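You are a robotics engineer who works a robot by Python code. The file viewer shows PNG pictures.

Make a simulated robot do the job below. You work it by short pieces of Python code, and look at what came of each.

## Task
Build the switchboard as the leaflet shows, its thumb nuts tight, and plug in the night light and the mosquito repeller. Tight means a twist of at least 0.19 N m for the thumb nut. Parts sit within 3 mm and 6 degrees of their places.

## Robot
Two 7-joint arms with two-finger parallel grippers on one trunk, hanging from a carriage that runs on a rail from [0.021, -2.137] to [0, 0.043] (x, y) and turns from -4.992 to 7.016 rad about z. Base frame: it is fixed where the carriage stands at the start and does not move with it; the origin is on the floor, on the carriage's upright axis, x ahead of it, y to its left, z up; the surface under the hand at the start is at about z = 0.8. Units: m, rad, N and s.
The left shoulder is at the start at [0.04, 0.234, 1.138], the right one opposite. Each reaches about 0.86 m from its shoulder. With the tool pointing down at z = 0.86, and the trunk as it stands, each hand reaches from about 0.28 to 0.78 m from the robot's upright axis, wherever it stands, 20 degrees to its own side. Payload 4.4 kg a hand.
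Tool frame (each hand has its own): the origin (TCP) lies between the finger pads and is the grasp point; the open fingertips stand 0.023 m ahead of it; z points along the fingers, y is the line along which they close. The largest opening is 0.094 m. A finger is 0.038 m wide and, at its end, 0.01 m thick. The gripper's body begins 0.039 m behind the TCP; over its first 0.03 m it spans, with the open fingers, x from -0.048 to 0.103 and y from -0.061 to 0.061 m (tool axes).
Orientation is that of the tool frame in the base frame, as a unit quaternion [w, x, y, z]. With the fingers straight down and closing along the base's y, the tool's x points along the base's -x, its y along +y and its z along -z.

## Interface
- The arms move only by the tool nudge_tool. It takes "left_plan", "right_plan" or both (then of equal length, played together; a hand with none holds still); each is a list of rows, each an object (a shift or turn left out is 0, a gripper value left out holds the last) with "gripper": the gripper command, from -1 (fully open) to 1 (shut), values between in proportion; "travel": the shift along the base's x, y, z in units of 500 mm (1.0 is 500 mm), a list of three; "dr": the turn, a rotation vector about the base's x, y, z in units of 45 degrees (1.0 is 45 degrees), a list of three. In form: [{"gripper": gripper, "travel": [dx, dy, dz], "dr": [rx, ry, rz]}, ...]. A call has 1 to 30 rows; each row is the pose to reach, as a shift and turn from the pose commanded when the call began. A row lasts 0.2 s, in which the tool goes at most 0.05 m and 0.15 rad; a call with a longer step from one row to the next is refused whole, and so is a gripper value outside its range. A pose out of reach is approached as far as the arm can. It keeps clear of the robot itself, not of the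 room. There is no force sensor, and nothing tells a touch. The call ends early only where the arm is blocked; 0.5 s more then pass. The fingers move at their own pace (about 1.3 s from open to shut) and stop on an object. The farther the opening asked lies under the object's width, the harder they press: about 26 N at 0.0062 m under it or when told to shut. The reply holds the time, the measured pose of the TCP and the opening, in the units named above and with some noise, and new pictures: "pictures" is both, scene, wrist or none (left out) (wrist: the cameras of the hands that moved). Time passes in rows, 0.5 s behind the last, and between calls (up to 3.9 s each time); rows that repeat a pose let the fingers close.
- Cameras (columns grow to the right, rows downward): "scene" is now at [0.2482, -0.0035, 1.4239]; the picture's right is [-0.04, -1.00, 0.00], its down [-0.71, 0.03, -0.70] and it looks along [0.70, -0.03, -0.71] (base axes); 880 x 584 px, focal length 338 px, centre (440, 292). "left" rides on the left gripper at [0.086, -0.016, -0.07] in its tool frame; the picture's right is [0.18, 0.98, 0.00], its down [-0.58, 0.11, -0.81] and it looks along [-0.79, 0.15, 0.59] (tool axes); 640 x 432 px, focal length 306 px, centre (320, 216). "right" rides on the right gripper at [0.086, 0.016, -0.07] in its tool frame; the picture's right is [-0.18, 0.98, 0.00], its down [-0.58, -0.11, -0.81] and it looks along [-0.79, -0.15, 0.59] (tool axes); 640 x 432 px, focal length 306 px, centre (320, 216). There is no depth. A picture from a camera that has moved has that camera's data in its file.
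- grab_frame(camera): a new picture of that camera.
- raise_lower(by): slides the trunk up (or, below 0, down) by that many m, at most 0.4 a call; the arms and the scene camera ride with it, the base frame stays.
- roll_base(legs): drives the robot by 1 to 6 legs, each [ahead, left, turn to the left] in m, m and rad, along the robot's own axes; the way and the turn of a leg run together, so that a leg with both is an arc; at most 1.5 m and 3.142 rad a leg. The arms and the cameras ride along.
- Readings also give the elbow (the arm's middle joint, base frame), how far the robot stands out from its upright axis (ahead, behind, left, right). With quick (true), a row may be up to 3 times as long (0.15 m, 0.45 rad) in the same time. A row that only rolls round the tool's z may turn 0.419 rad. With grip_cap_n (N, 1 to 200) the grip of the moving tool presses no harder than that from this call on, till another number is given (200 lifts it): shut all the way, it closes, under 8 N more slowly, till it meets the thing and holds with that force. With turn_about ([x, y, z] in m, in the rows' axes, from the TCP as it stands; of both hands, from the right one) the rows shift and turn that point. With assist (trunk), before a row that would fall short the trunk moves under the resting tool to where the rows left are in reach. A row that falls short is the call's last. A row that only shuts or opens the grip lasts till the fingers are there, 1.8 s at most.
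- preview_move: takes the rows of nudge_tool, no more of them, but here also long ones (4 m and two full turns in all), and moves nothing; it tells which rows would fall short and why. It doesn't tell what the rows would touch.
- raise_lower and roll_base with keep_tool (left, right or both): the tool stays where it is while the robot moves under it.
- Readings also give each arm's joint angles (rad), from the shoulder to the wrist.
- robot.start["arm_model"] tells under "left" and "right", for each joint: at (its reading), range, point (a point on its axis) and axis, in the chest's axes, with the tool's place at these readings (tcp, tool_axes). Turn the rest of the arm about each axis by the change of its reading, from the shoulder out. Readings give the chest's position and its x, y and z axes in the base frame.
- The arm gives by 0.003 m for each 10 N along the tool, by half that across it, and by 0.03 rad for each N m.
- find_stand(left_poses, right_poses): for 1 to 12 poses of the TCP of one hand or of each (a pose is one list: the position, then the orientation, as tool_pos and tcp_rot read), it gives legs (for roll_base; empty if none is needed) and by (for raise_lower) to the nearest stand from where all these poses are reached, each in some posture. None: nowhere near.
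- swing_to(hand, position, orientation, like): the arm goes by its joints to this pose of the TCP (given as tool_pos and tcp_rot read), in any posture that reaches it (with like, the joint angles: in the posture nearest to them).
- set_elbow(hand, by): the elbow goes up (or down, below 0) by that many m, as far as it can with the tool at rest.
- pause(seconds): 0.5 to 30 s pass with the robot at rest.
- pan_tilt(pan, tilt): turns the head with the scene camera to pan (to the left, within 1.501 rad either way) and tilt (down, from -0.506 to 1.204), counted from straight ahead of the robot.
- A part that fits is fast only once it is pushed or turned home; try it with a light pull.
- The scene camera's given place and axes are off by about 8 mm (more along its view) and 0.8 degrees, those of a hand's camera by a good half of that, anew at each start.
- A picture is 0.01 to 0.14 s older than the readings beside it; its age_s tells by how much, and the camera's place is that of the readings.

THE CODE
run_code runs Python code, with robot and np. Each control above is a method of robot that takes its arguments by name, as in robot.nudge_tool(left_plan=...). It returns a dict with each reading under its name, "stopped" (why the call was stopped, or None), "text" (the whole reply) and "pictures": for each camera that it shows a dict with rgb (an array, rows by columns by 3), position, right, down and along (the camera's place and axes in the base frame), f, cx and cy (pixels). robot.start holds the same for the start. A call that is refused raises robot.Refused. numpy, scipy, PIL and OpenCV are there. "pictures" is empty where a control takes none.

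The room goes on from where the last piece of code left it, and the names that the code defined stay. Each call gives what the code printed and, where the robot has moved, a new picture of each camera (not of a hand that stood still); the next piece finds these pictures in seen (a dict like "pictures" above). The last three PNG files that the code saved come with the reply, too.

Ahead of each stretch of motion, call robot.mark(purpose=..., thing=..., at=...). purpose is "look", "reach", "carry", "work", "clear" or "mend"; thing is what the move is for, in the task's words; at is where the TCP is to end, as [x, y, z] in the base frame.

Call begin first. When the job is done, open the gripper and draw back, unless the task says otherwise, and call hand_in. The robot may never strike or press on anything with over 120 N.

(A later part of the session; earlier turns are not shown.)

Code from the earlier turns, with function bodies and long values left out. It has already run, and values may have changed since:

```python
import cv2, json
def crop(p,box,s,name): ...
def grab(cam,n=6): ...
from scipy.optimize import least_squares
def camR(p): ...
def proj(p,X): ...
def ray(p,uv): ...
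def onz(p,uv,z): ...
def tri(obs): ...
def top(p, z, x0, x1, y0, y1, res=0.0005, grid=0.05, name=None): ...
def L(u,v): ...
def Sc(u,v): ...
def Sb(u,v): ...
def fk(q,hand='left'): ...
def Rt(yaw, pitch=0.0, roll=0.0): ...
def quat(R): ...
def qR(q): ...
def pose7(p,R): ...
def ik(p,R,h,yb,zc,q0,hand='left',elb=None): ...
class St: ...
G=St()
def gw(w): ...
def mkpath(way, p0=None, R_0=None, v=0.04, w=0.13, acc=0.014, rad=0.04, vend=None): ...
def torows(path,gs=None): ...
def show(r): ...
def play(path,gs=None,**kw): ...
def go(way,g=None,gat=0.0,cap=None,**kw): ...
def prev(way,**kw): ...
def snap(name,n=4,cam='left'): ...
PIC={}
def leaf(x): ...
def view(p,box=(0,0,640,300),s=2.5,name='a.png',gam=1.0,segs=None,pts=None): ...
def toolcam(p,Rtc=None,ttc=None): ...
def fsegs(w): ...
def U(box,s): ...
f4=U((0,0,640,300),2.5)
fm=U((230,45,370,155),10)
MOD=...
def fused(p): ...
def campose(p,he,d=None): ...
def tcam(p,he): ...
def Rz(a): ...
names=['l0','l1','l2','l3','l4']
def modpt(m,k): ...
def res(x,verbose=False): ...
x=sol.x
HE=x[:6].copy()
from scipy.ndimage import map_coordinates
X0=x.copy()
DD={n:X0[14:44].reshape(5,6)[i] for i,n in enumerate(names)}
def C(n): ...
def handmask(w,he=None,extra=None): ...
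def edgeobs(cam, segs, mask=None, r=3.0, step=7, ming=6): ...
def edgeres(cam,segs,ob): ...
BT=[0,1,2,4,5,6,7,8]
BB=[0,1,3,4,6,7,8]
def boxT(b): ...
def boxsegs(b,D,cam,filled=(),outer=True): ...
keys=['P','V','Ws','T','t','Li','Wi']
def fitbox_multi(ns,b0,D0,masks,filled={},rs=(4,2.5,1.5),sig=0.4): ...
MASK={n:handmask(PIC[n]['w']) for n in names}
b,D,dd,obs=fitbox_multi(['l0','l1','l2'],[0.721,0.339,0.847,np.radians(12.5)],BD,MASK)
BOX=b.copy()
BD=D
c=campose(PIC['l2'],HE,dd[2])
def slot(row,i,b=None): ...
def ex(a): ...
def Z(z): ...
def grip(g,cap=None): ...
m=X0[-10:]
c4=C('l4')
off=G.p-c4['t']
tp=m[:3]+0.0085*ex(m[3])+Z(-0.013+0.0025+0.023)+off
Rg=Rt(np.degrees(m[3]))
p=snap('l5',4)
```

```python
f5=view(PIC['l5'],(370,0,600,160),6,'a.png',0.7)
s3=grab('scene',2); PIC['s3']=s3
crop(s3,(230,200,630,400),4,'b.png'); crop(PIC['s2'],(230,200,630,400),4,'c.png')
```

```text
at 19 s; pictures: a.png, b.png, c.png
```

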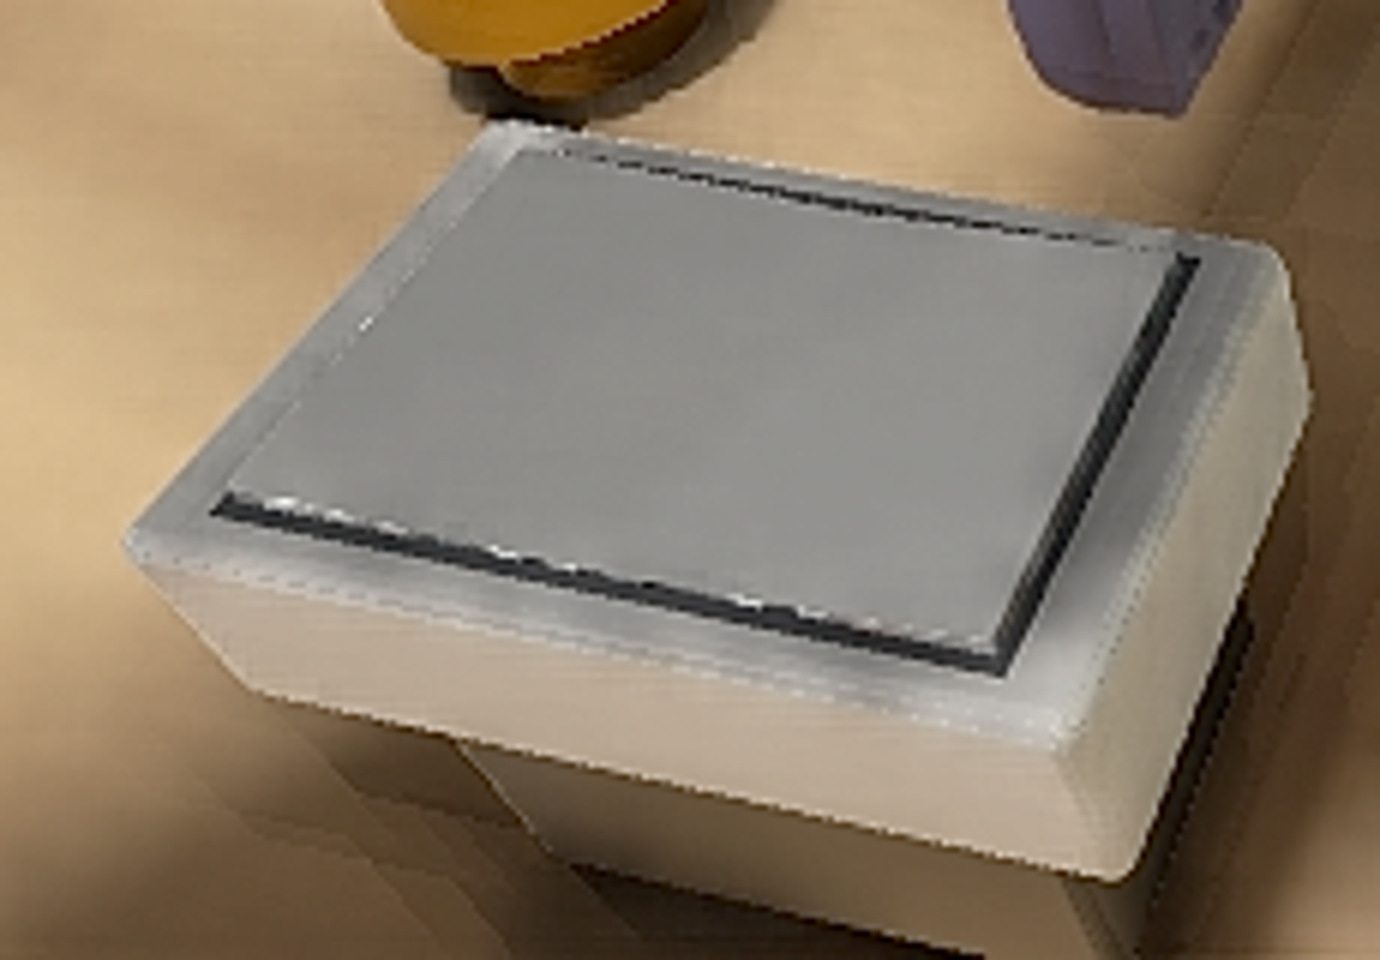

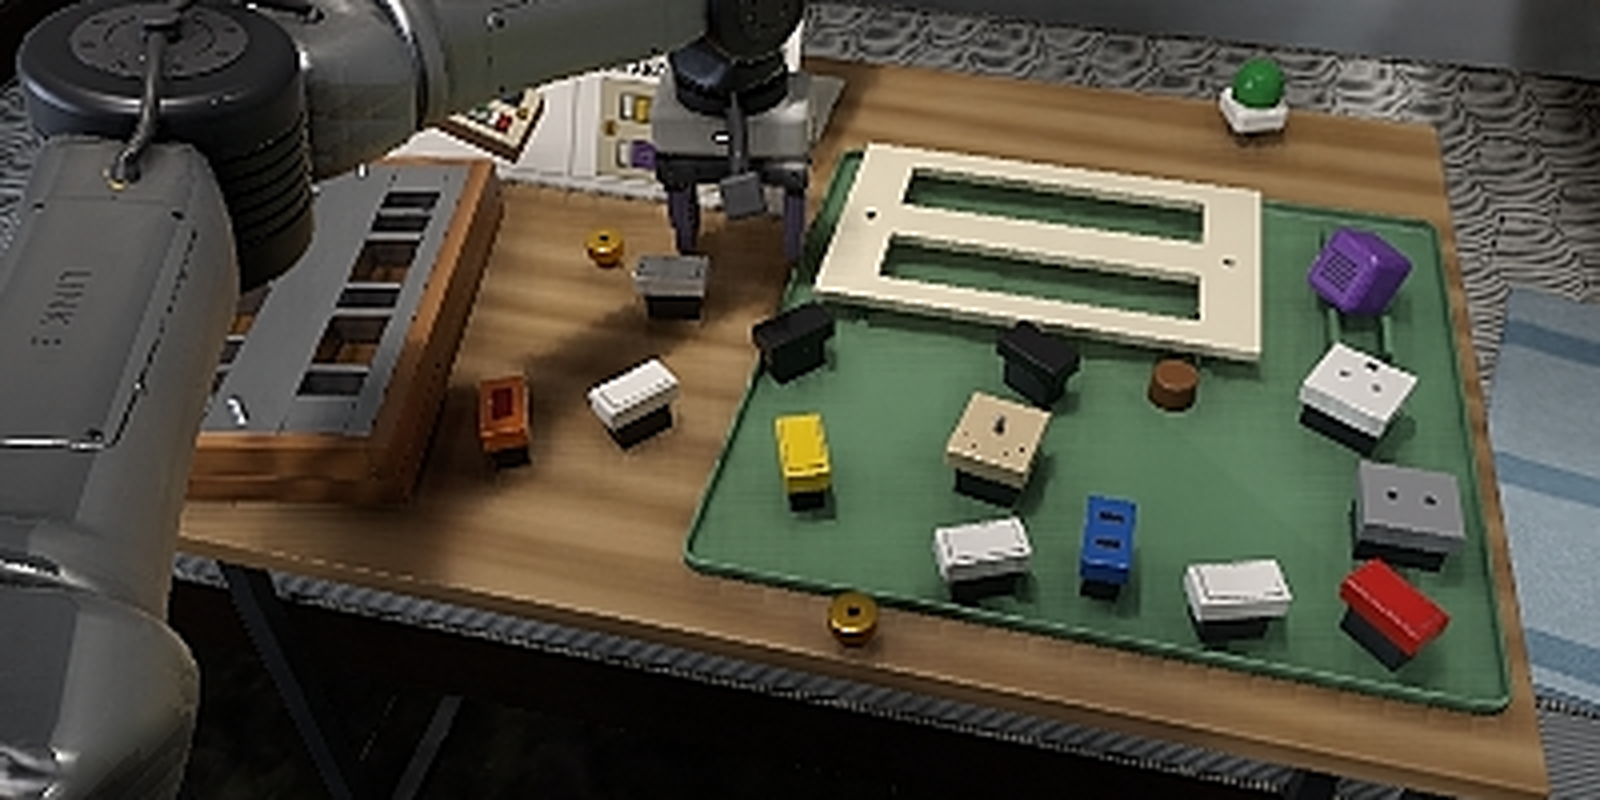

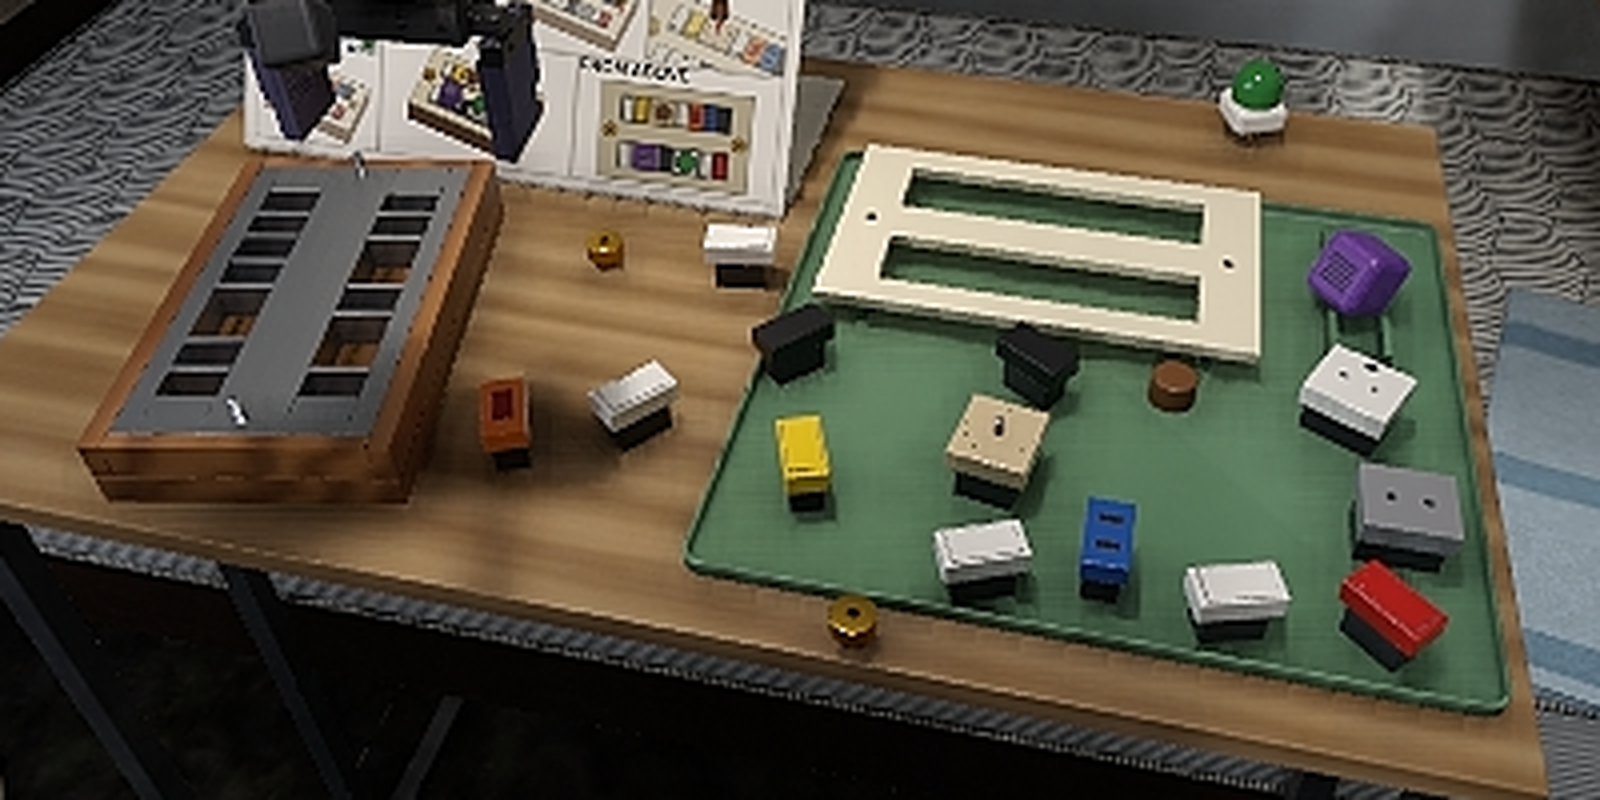

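```python
def cub_segs(R,o,half,campos,crease=False,pol=0,inset=0.0002,skiptop=False,trim=0.0015,zmax=None):
    c=R.T@(campos-o); half=np.array(half,float); S_=[]
    for ax in range(3):
        a1,a2=[k for k in range(3) if k!=ax]
        for s1 in(-1,1):
            for s2 in(-1,1):
                v1=s1*c[a1]>half[a1]; v2=s2*c[a2]>half[a2]
                if not(v1 or v2): continue
                if v1 and v2 and not crease: continue
                if skiptop and a2==2 and s2==1: continue
                A=np.zeros(3); A[a1]=s1*(half[a1]-inset); A[a2]=s2*(half[a2]-inset); B=A.copy(); A[ax]=-half[ax]+trim; B[ax]=half[ax]-trim
                if ax==2 and zmax is not None: B[2]=zmax
                od=np.zeros(3); 
                if v1 and not v2: od[a2]=s2
                else: od[a1]=s1
                S_.append((o+R@A,o+R@B,R@od,pol))
    return S_
MD=dict(L=0.0452,W1=0.0242,W2=0.0492,H=0.013,bl=0.034,bw1=0.020,bw2=0.045,bh=0.020)
def modsegs(R,o,campos,dbl=False,body=True,D=None):
    # o: centre of the head's top ; local x: along the row, y: across
    D=MD if D is None else D; W=D['W2' if dbl else 'W1']
    S_=cub_segs(R,o-R[:,2]*D['H']/2,(W/2,D['L']/2,D['H']/2),campos[0])
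    if body: S_+=cub_segs(R,o-R[:,2]*(D['H']+D['bh']/2),(D['bw2' if dbl else 'bw1']/2,D['bl']/2,D['bh']/2),campos[0],pol=1,inset=0,skiptop=True,zmax=0.002)
    return S_
def modfit(cam,m0,dbl=False,mask=None,rs=(8,4,2),zsig=0.0007,body=False,z0=None):
    x=np.array(m0,float); z0=m0[2] if z0 is None else z0
    for r_ in rs:
        Rr,oo=Rz(x[3]),x[:3].copy(); cl=Rr.T@(cam['position']-oo)
        sg=lambda x:modsegs(Rz(x[3]),x[:3],[x[:3]+Rz(x[3])@cl],dbl,body)
        ob=edgeobs(cam,sg(x),mask,r_)
        def f(x):
            e=edgeres(cam,sg(x),ob)/0.4; return np.r_[e/(1+(e/2)**2)**0.3,(x[2]-z0)/zsig]
        sol=least_squares(f,x,x_scale=0.001); x=sol.x
    e=edgeres(cam,sg(x),ob); print('modfit',x[:3],'yaw %.2f'%np.degrees(x[3]),'n',len(ob),'med %.2f rms %.2f'%(np.median(abs(e)),np.sqrt(np.mean(e**2))))
    return x,sg(x),ob
c5=C('l5'); X=onz(c5,np.array([f5(495,118),f5(1275,243),f5(1062,742),f5(122,543)]),0.8335); print(X,X.mean(0))
d=(X[0]-X[1])+(X[3]-X[2]); a=np.arctan2(d[1],d[0])-np.pi/2
m,sg,ob=modfit(c5,[*X.mean(0),a],mask=handmask(0.06),zsig=0.01)
view(c5,(370,0,600,160),6,'a.png',0.7,[s_[:2] for s_ in sg],[o[2] for o in ob])
print(c5['t'],G.p)
```

```text
[[0.8109 0.1623 0.8335]
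 [0.8185 0.1171 0.8335]
 [0.794  0.1128 0.8335]
 [0.7866 0.1577 0.8335]] [0.8025 0.1375 0.8335]
modfit [0.8011 0.135  0.8364] yaw 9.26 n 64 med 0.14 rms 0.82
[0.8527 0.1037 0.8482] [0.8525 0.103  0.8468]
at 19 s; pictures: a.png
```

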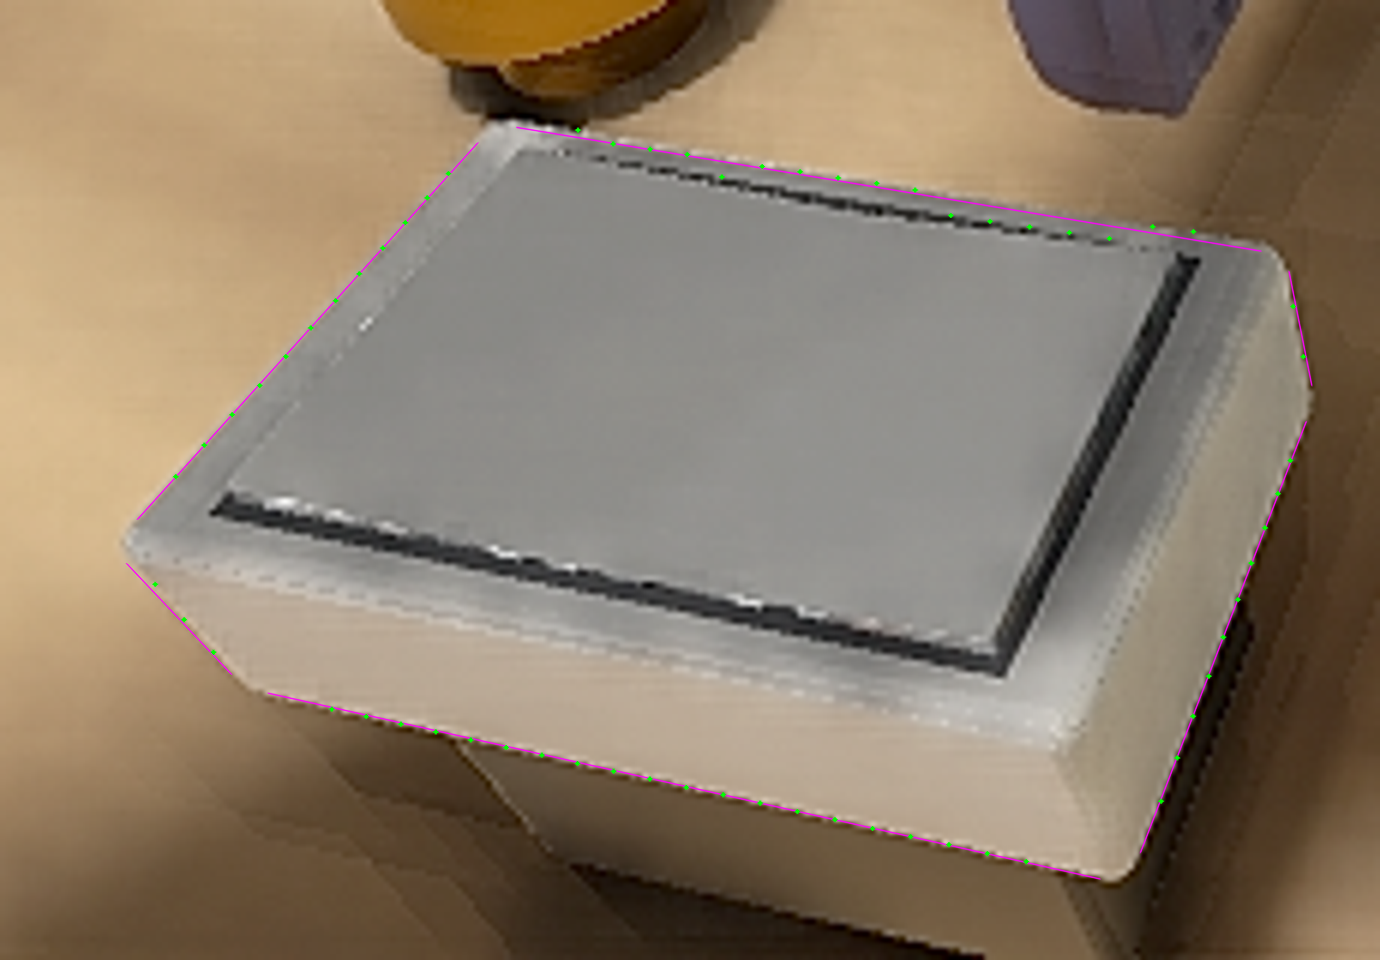

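```python
off=np.array([-0.0002,-0.0004,-0.0012])
tp=m[:3]+0.0085*ex(m[3])+Z(-0.0105+0.023)+off; Rg=Rt(np.degrees(m[3])+0.3); print(tp)
robot.mark(purpose='mend',thing='white switch',at=list(map(float,tp)))
r=go([(G.p+Z(0.027),G.R),(tp+Z(0.027),Rg),(tp,Rg)],v=0.022,acc=0.010,vend=0.006,rad=0.012)
p=snap('l6',4); c6=C('l6')
m2,sg,ob=modfit(c6,m,mask=handmask(0.06),zsig=0.01)
print('in tool',c6['R'].T@(m2[:3]-c6['t']))
view(c6,(180,60,460,260),5,'a.png',0.7,[s_[:2] for s_ in sg],[o[2] for o in ob])
```

```text
[0.8093 0.136  0.8477]
t 20.6 stopped None cmd [0.8093 0.136  0.8477] err mm [ 0.6 -1.7 -0.9] rot deg [ 0.01 -0.11 -0.39] w 0.06 q [1.134, 1.691, -1.4, 1.306, 1.691, -1.332, 0.785] chest z 1.0721
modfit [0.7994 0.1337 0.8366] yaw 9.18 n 40 med 0.05 rms 0.30
in tool [0.0109 0.0013 0.0103]
at 21 s; pictures: scene, left, a.png
```

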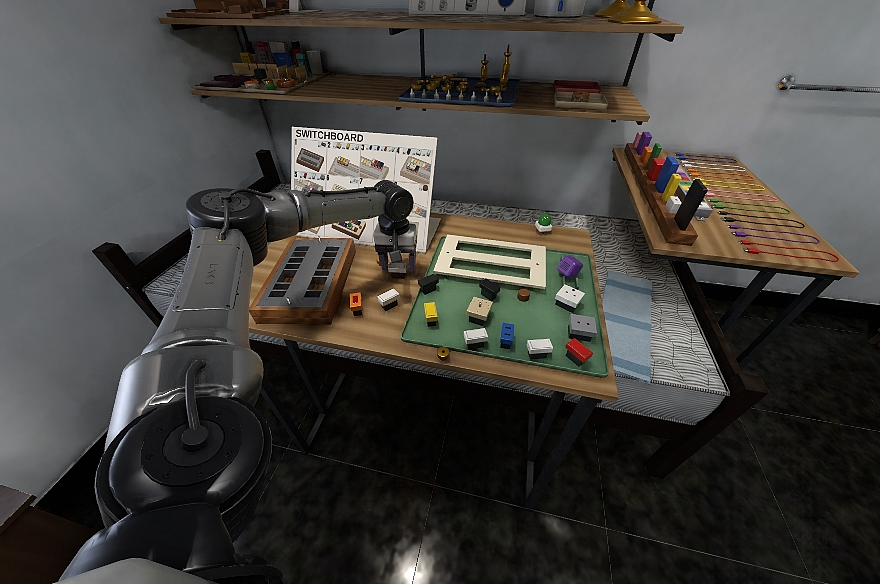

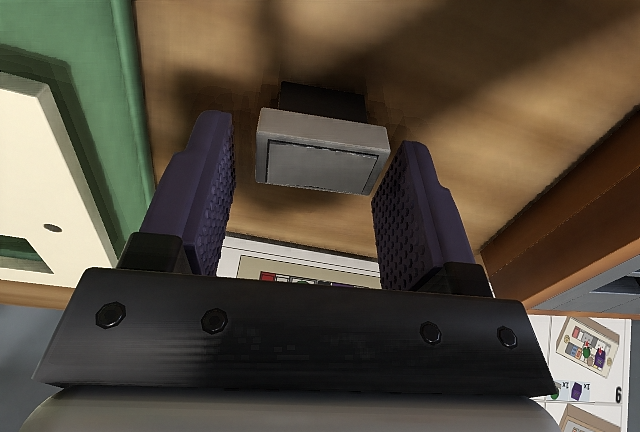

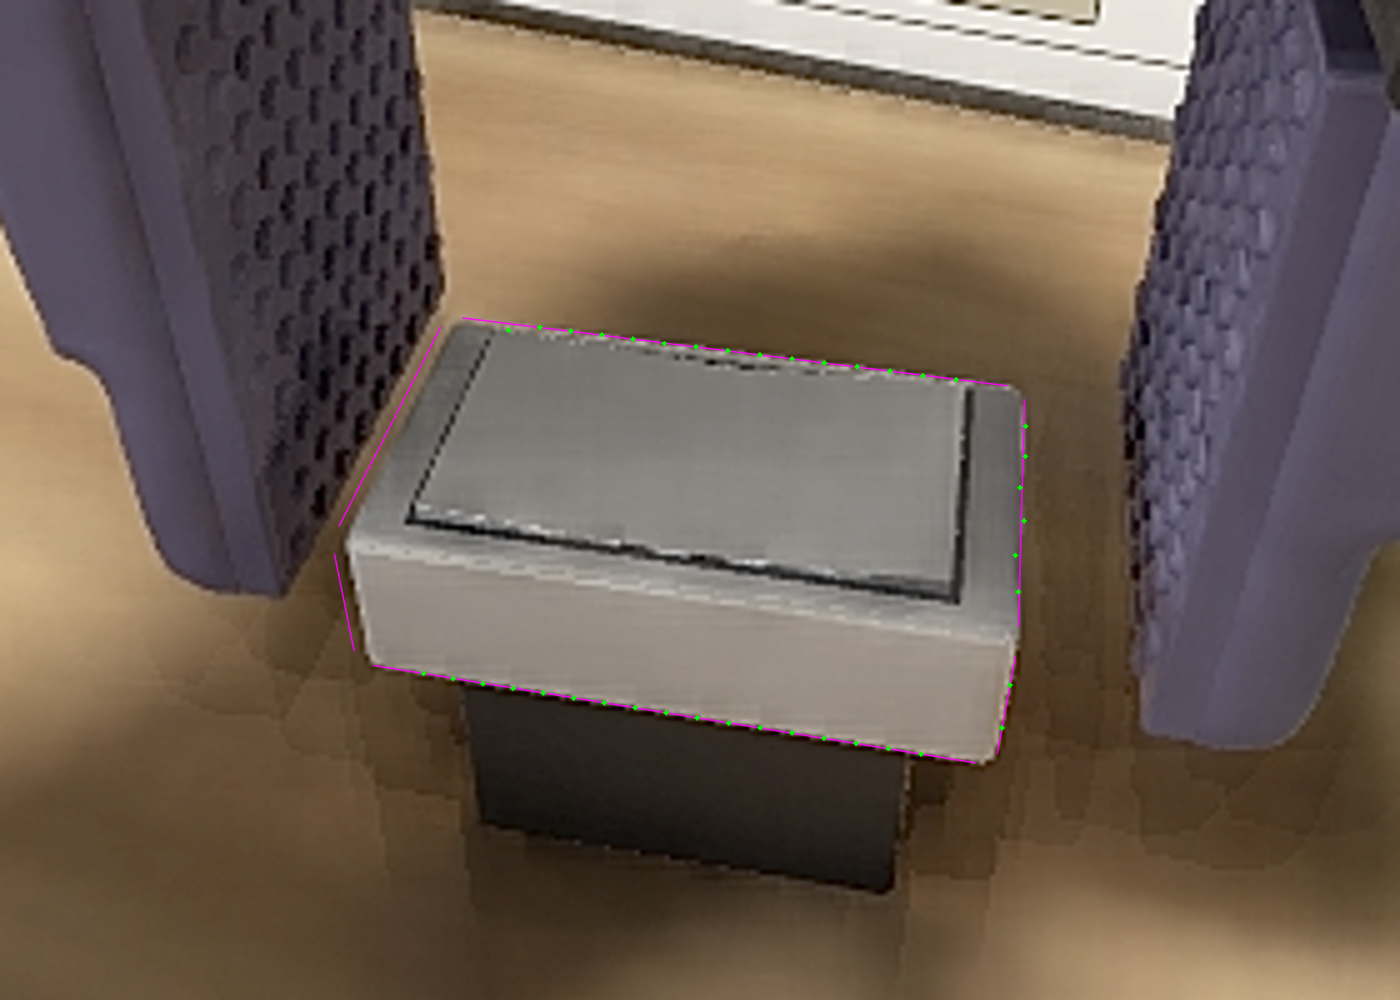

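```python
mk=['W1','H','bl','bw1','bh']
def jointmod(L_):
    ns=['l4','l5','l6']; Dm=dict(MD); Dm['L']=L_
    x=np.r_[0.8443,0.1012,0.1675,0.8011,0.135,0.162,0.835,[Dm[k] for k in mk],np.zeros(18)]
    masks={n:cv2.erode(handmask(PIC[n]['w']+0.003),np.ones((7,7),np.uint8)) for n in ns}
    def sgs(x,i,cl=None):
        D={**Dm,**dict(zip(mk,x[7:12]))}; q=x[0:3] if i==0 else x[3:6]; o=np.array([q[0],q[1],x[6]]); cam=campose(PIC[ns[i]],HE,x[12+6*i:18+6*i])
        if cl is None: cl=Rz(q[2]).T@(cam['position']-o)
        return cam,modsegs(Rz(q[2]),o,[o+Rz(q[2])@cl],False,True,D),cl
    for r_ in (8,5,3,2,1.5):
        pre=[sgs(x,i) for i in range(3)]; obs=[edgeobs(c,s_,masks[n],r_,ming=4) for (c,s_,_),n in zip(pre,ns)]
        def f(x):
            dd=x[12:].reshape(3,6); r=[(dd[:,:3]/0.0005).ravel()*2,(dd[:,3:]/0.0017).ravel()*2,[(x[10]-0.02)/0.001]]
            for i in range(3):
                c,s_,_=sgs(x,i,pre[i][2]); e=edgeres(c,s_,obs[i])/0.4; r.append(e/(1+(e/1.5)**2)**0.35)
            return np.concatenate(r)
        sol=least_squares(f,x,x_scale=0.001); x=sol.x
    print(L_,round(sol.cost,1),x[:7],dict(zip(mk,(x[7:12]*1000).round(2))),'\n',x[12:].reshape(3,6))
    c,s_,_=sgs(x,2); print('in tool',c['R'].T@(np.array([x[3],x[4],x[6]])-c['t']))
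    return x,sgs,obs
for L_ in (0.044,0.046,0.045): xx,sgs,obs=jointmod(L_)
c,s_,_=sgs(xx,2); view(c,(230,60,410,210),7,'a.png',0.6,[a[:2] for a in s_],[o[2] for o in obs[2]])
c,s_,_=sgs(xx,1); view(c,(370,0,600,160),6,'b.png',0.6,[a[:2] for a in s_],[o[2] for o in obs[1]])
```

```text
0.044 49.0 [0.8433 0.101  0.1702 0.8015 0.1363 0.1634 0.8357] {'W1': np.float64(21.5), 'H': np.float64(17.69), 'bl': np.float64(33.11), 'bw1': np.float64(17.97), 'bh': np.float64(21.08)} 
 [[ 0.      0.     -0.0002 -0.0001  0.0002  0.    ]
 [ 0.0003  0.0001 -0.0001  0.0001 -0.0003 -0.0003]
 [-0.0003 -0.0001  0.0003  0.0001  0.0001  0.0001]]
in tool [0.008  0.0036 0.0115]
0.046 35.3 [0.8444 0.1017 0.17   0.8023 0.1369 0.164  0.8337] {'W1': np.float64(23.31), 'H': np.float64(15.79), 'bl': np.float64(34.98), 'bw1': np.float64(19.65), 'bh': np.float64(21.24)} 
 [[ 0.      0.      0.0001 -0.0001  0.0002  0.    ]
 [ 0.0003 -0.0005  0.      0.0001 -0.0002  0.0001]
 [-0.0003  0.0005 -0.0002  0.      0.0001  0.    ]]
in tool [0.0073 0.0033 0.013 ]
0.045 38.5 [0.8434 0.1015 0.17   0.8018 0.1365 0.164  0.835 ] {'W1': np.float64(22.17), 'H': np.float64(16.85), 'bl': np.float64(33.68), 'bw1': np.float64(18.07), 'bh': np.float64(21.61)} 
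 [[ 0.      0.     -0.0003 -0.0001  0.0002  0.    ]
 [ 0.0002 -0.0003  0.0002  0.0004 -0.0002 -0.    ]
 [-0.0002  0.0003  0.0001  0.0001  0.0002  0.0001]]
in tool [0.0079 0.0033 0.012 ]
at 21 s; pictures: a.png, b.png
```

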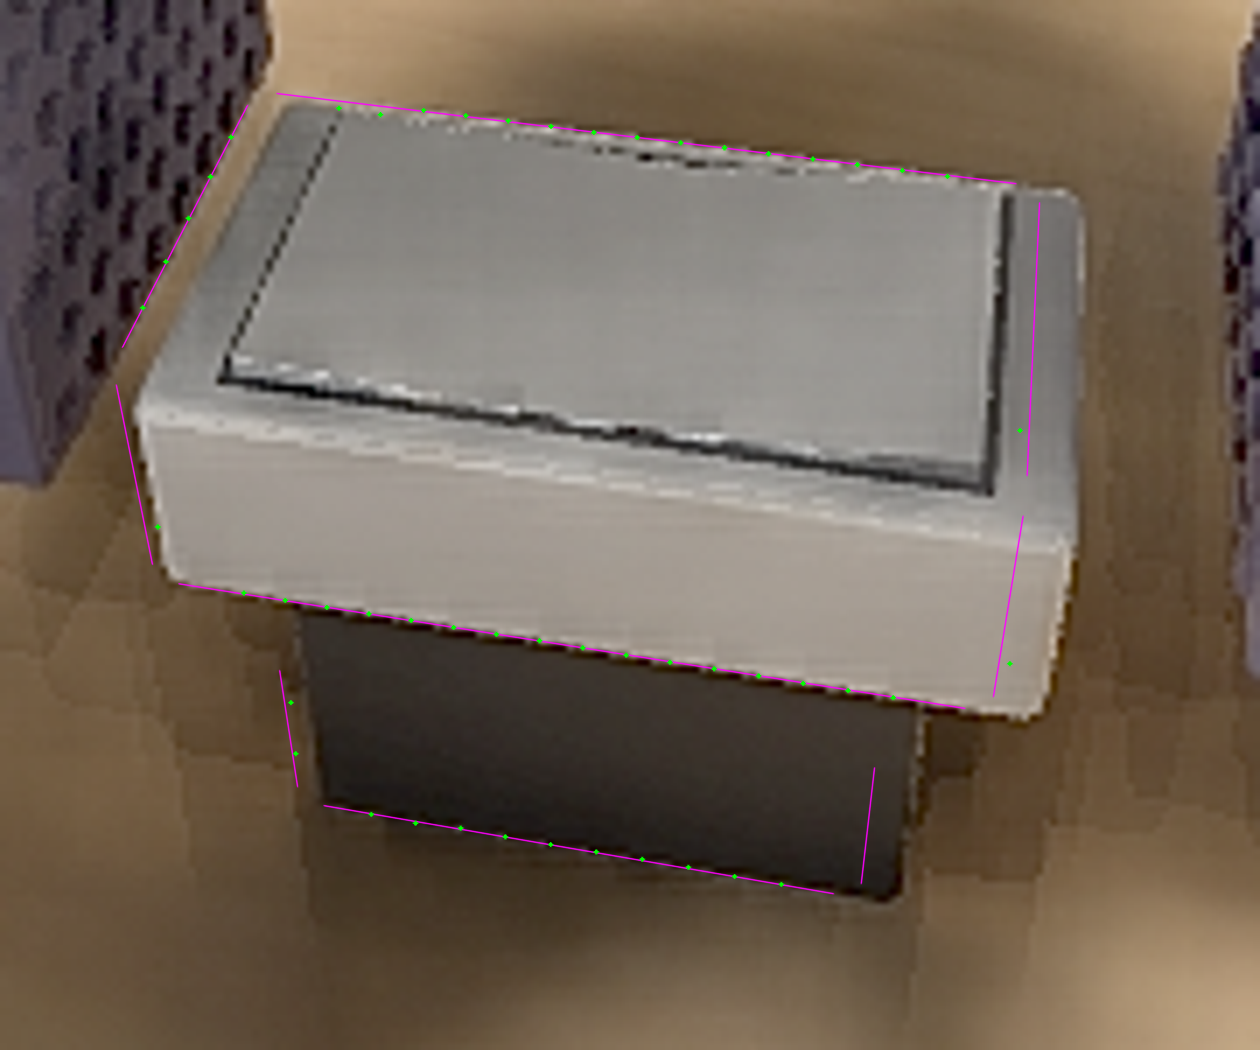

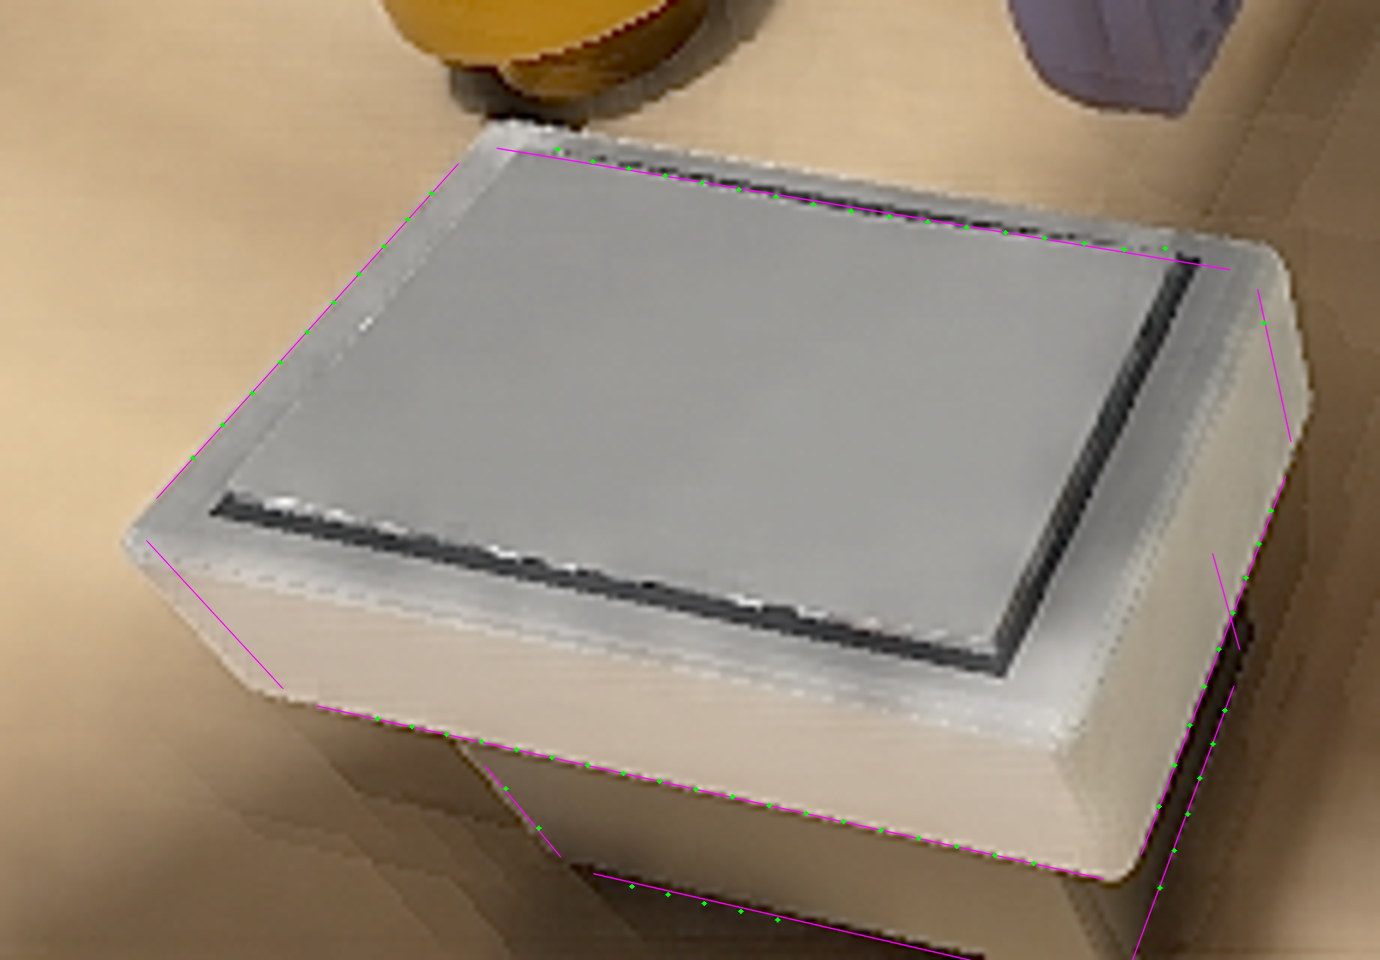

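```python
f6=U((230,60,410,210),7); f5=U((370,0,600,160),6)
MO={'l4':MOD['l4']+[('rNL',fm(362,473)),('rNR',fm(1118,587))],
'l5':[('FL',f5(495,117)),('FR',f5(1278,244)),('NL',f5(120,543)),('NR',f5(1062,745)),('NLb',f5(252,690)),('NRb',f5(1128,885)),('FRb',f5(1312,402)),('BL',f5(565,862)),('BFR',f5(1253,625)),('rNL',f5(208,514)),('rNR',f5(1004,677)),('rFR',f5(1201,258))],
'l6':[('FL',f6(287,100)),('FR',f6(1086,190)),('NL',f6(136,412)),('NR',f6(1074,542)),('NLb',f6(170,583)),('NRb',f6(1042,721)),('BL',f6(324,804)),('BR',f6(901,901)),('rNL',f6(217,381)),('rNR',f6(993,495))]}
def mpts(L_,W,H,bl,bw,bh,rl,rw):
    return {'FL':(W/2,L_/2,0),'FR':(W/2,-L_/2,0),'NL':(-W/2,L_/2,0),'NR':(-W/2,-L_/2,0),'NLb':(-W/2,L_/2,-H),'NRb':(-W/2,-L_/2,-H),'FRb':(W/2,-L_/2,-H),
    'BL':(-bw/2,bl/2,-H-bh),'BR':(-bw/2,-bl/2,-H-bh),'BFR':(bw/2,-bl/2,-H-bh),'rNL':(-rw/2,rl/2,0.0002),'rNR':(-rw/2,-rl/2,0.0002),'rFR':(rw/2,-rl/2,0.0002)}
ns=['l4','l5','l6']
f5b=U((100,40,540,300),3)
TIE={'nut':[('l4',f4(488,399)),('l5',f5b(78,340))],'lBR':[('l4',f4(950,345)),('l5',f5b(835,287))],'hole':[('l4',f4(1228,391)),('l5',np.array([107.8,191.5])),('l6',np.array([53.,228.]))]}
def f(x,vb=False):
    dd=x[15:33].reshape(3,6); r=[(dd[:,:3]/0.0005).ravel(),(dd[:,3:]/0.0017).ravel()]; Pm=mpts(*x[7:15]); cams={n:campose(PIC[n],HE,dd[i]) for i,n in enumerate(ns)}
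    for i,n in enumerate(ns):
        q=x[0:3] if i==0 else x[3:6]; o=np.array([q[0],q[1],x[6]])
        e=np.array([proj(cams[n],o+Rz(q[2])@np.array(Pm[k]))-uv for k,uv in MO[n]]); r.append(e.ravel()/0.4)
        if vb: print(n,e.round(1).tolist())
    for j,k in enumerate(TIE):
        for n,uv in TIE[k]: r.append((proj(cams[n],x[33+3*j:36+3*j])-uv)/0.7)
    if vb: c=cams['l6']; print('in tool',c['R'].T@(np.array([x[3],x[4],x[6]])-c['t']))
    return np.concatenate(r)
sol=least_squares(f,np.r_[0.8443,0.1012,0.1675,0.8011,0.135,0.162,0.835,0.045,0.024,0.013,0.034,0.02,0.02,0.038,0.02,np.zeros(18),np.ravel([tri([(C(n),uv) for n,uv in TIE[k]])[0] for k in TIE])],x_scale=0.001)
xx=sol.x; f(xx,True); print(xx[:7],xx[7:15]*1000,xx[15:33].reshape(3,6),xx[33:].reshape(-1,3),sol.cost); print(np.sqrt(np.diag(np.linalg.inv(sol.jac.T@sol.jac)))[:15]*1000)
```

```text
l4 [[-0.5, 0.4], [0.1, 0.5], [-0.0, 0.4], [-0.0, 0.1], [0.3, -0.3], [0.4, 0.3], [-0.1, -0.4], [0.2, -0.5], [-0.3, -0.3], [-0.0, -0.3]]
l5 [[-0.2, -0.2], [-0.4, -0.3], [1.2, 0.1], [-0.7, 0.5], [-0.3, -0.2], [0.3, 0.2], [-0.0, 0.4], [1.0, 1.0], [0.1, -0.4], [-0.8, -0.3], [-0.2, -0.2], [0.1, -0.7]]
l6 [[-0.3, 0.7], [0.7, -0.0], [0.0, 0.9], [-0.0, 0.1], [-0.1, -0.2], [0.2, 0.0], [-0.3, -0.2], [0.8, -0.3], [0.1, -0.7], [-0.8, -0.2]]
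in tool [0.0108 0.0009 0.0103]
[0.8412 0.1009 0.1701 0.8001 0.1338 0.164  0.8372] [43.7188 23.459  13.1882 32.5653 18.599  21.5526 36.8857 20.0019] [[ 0.     -0.0001  0.0001 -0.0001  0.0005 -0.0001]
 [-0.0006 -0.0004 -0.0007  0.0026  0.0009  0.0012]
 [ 0.0005  0.0004  0.0006  0.0015  0.0006 -0.0007]] [[0.8374 0.1956 0.821 ]
 [0.908  0.0919 0.807 ]
 [0.8935 0.0253 0.8284]] 43.62755304138956
[0.9226 0.4015 3.7513 0.5733 0.5253 1.8114 0.8933 0.4058 0.2288 0.1586 0.3306 0.2252 0.2589 0.3532 0.2157]
at 21 s; pictures: none, as the robot has not moved
```

```python
MD.update(L=0.044,W1=0.0237,H=0.013,bl=0.033,bw1=0.019,bh=0.0215)
a=xx[5]; tp=G.p+Z(0.002)-0.0018*ex(a)
robot.mark(purpose='reach',thing='white switch',at=list(map(float,tp)))
Rb=Rt(np.degrees(BOX[3])+0.3); hv=slot(0,0)+0.009*ex(BOX[3])+Z(0.0585)
r=play([(tp,G.R,0),(tp,G.R,0)],[G.g,1.0]); 
robot.mark(purpose='carry',thing='white switch',at=list(map(float,hv-Z(0.033))))
way=[(np.r_[tp[:2],0.935],G.R),(np.r_[hv[:2],0.935],Rb),(hv,Rb)]
if 0.038<r['left_width']<0.047:
    r=go(way,vend=0.008)
    p=snap('h1',6); view(p,(100,0,600,300),3,'a.png',0.7)
```

```text
t 21.9 stopped None cmd [0.8075 0.1357 0.8497] err mm [ 1.2 -0.5 -0.8] rot deg [ 0.    0.   -0.27] w 0.0441 q [1.134, 1.7, -1.395, 1.316, 1.691, -1.335, 0.791] chest z 1.0721
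t 24.9 stopped None cmd [0.635  0.3604 0.9078] err mm [-0.4 -2.2 -1.8] rot deg [ 0.24 -0.09 -0.33] w 0.0441 q [1.363, 2.402, -1.592, 1.768, 1.686, -1.382, 0.59] chest z 1.074
at 25 s; pictures: scene, left, a.png
```

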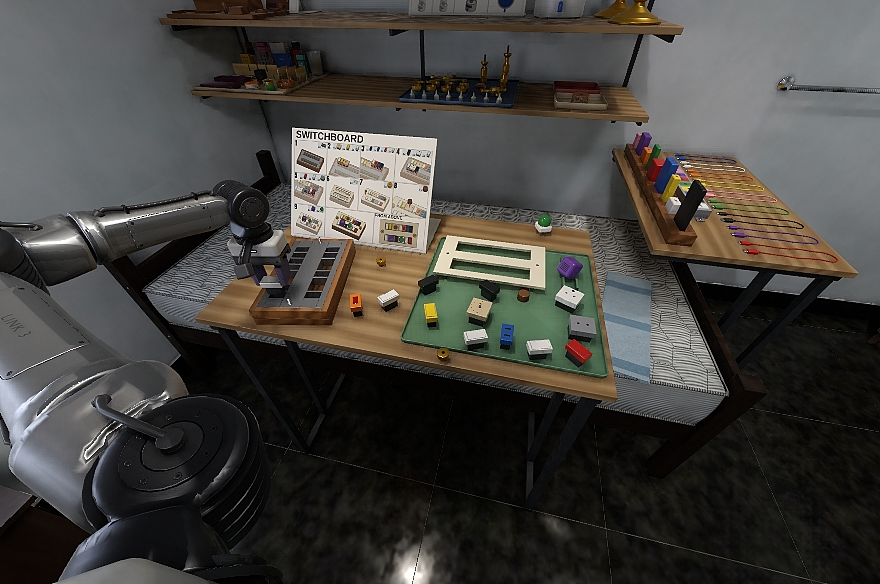

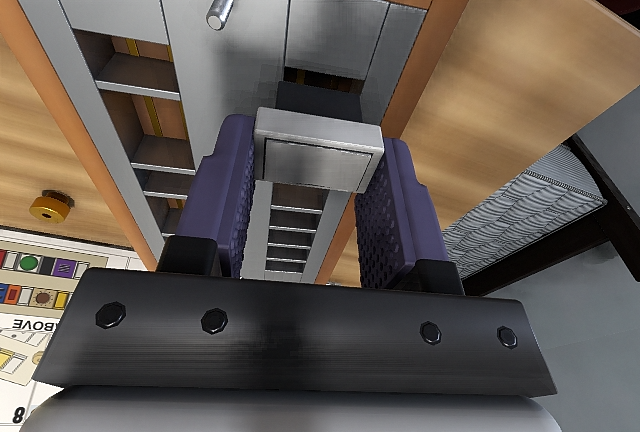

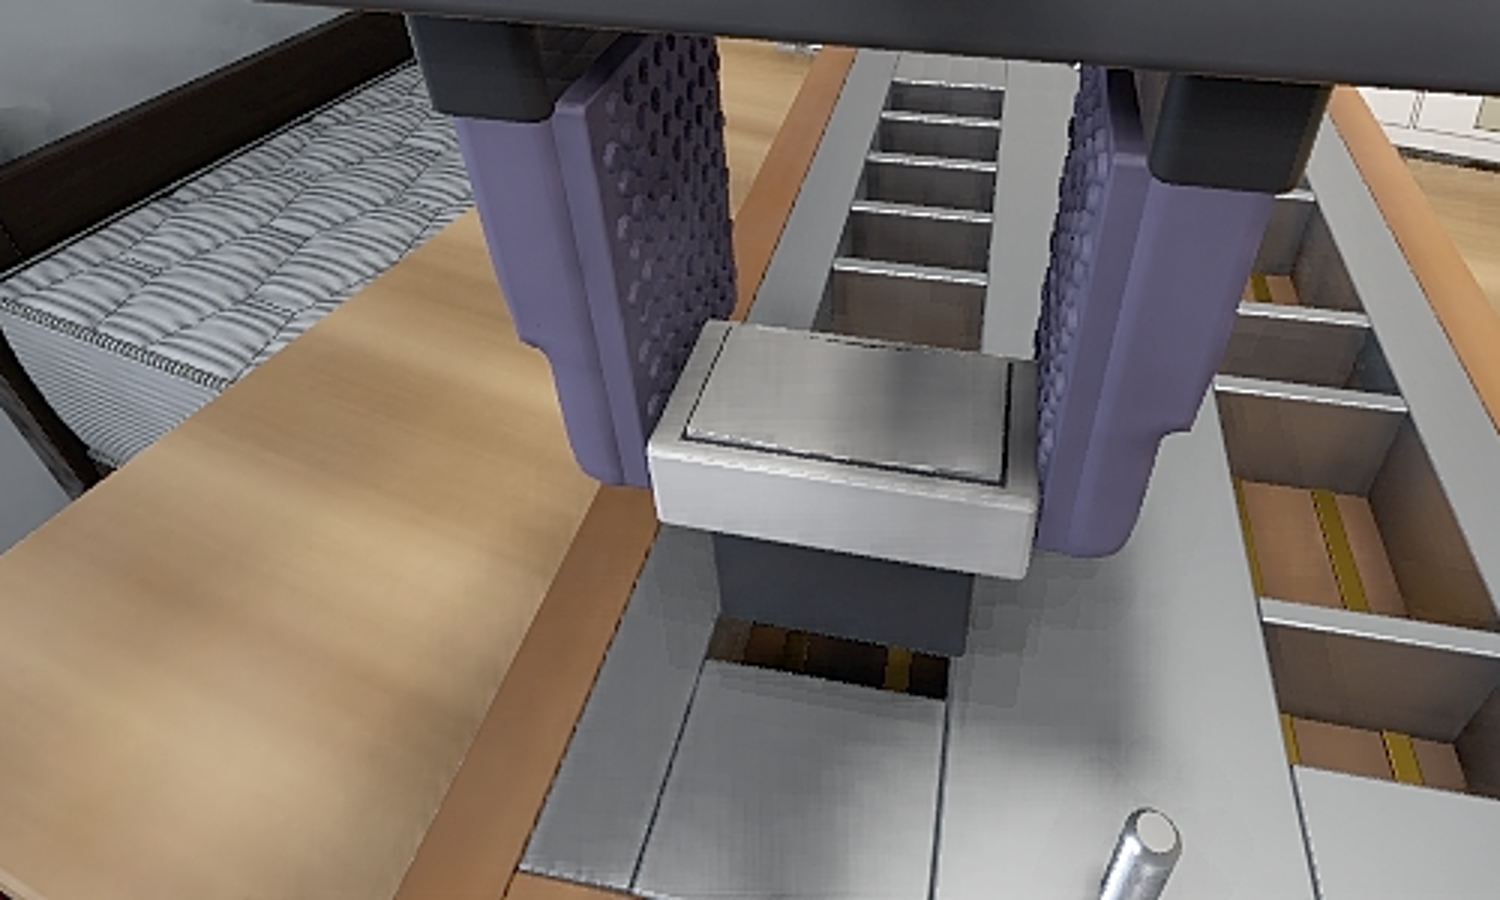

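```python
view(PIC['h1'],(230,50,410,210),7,'a.png',0.6)
view(PIC['l6'],(440,80,640,320),5,'b.png',0.5)
view(PIC['l4'],(470,20,640,260),5,'c.png',0.5);
```

```text
at 25 s; pictures: a.png, b.png, c.png
```

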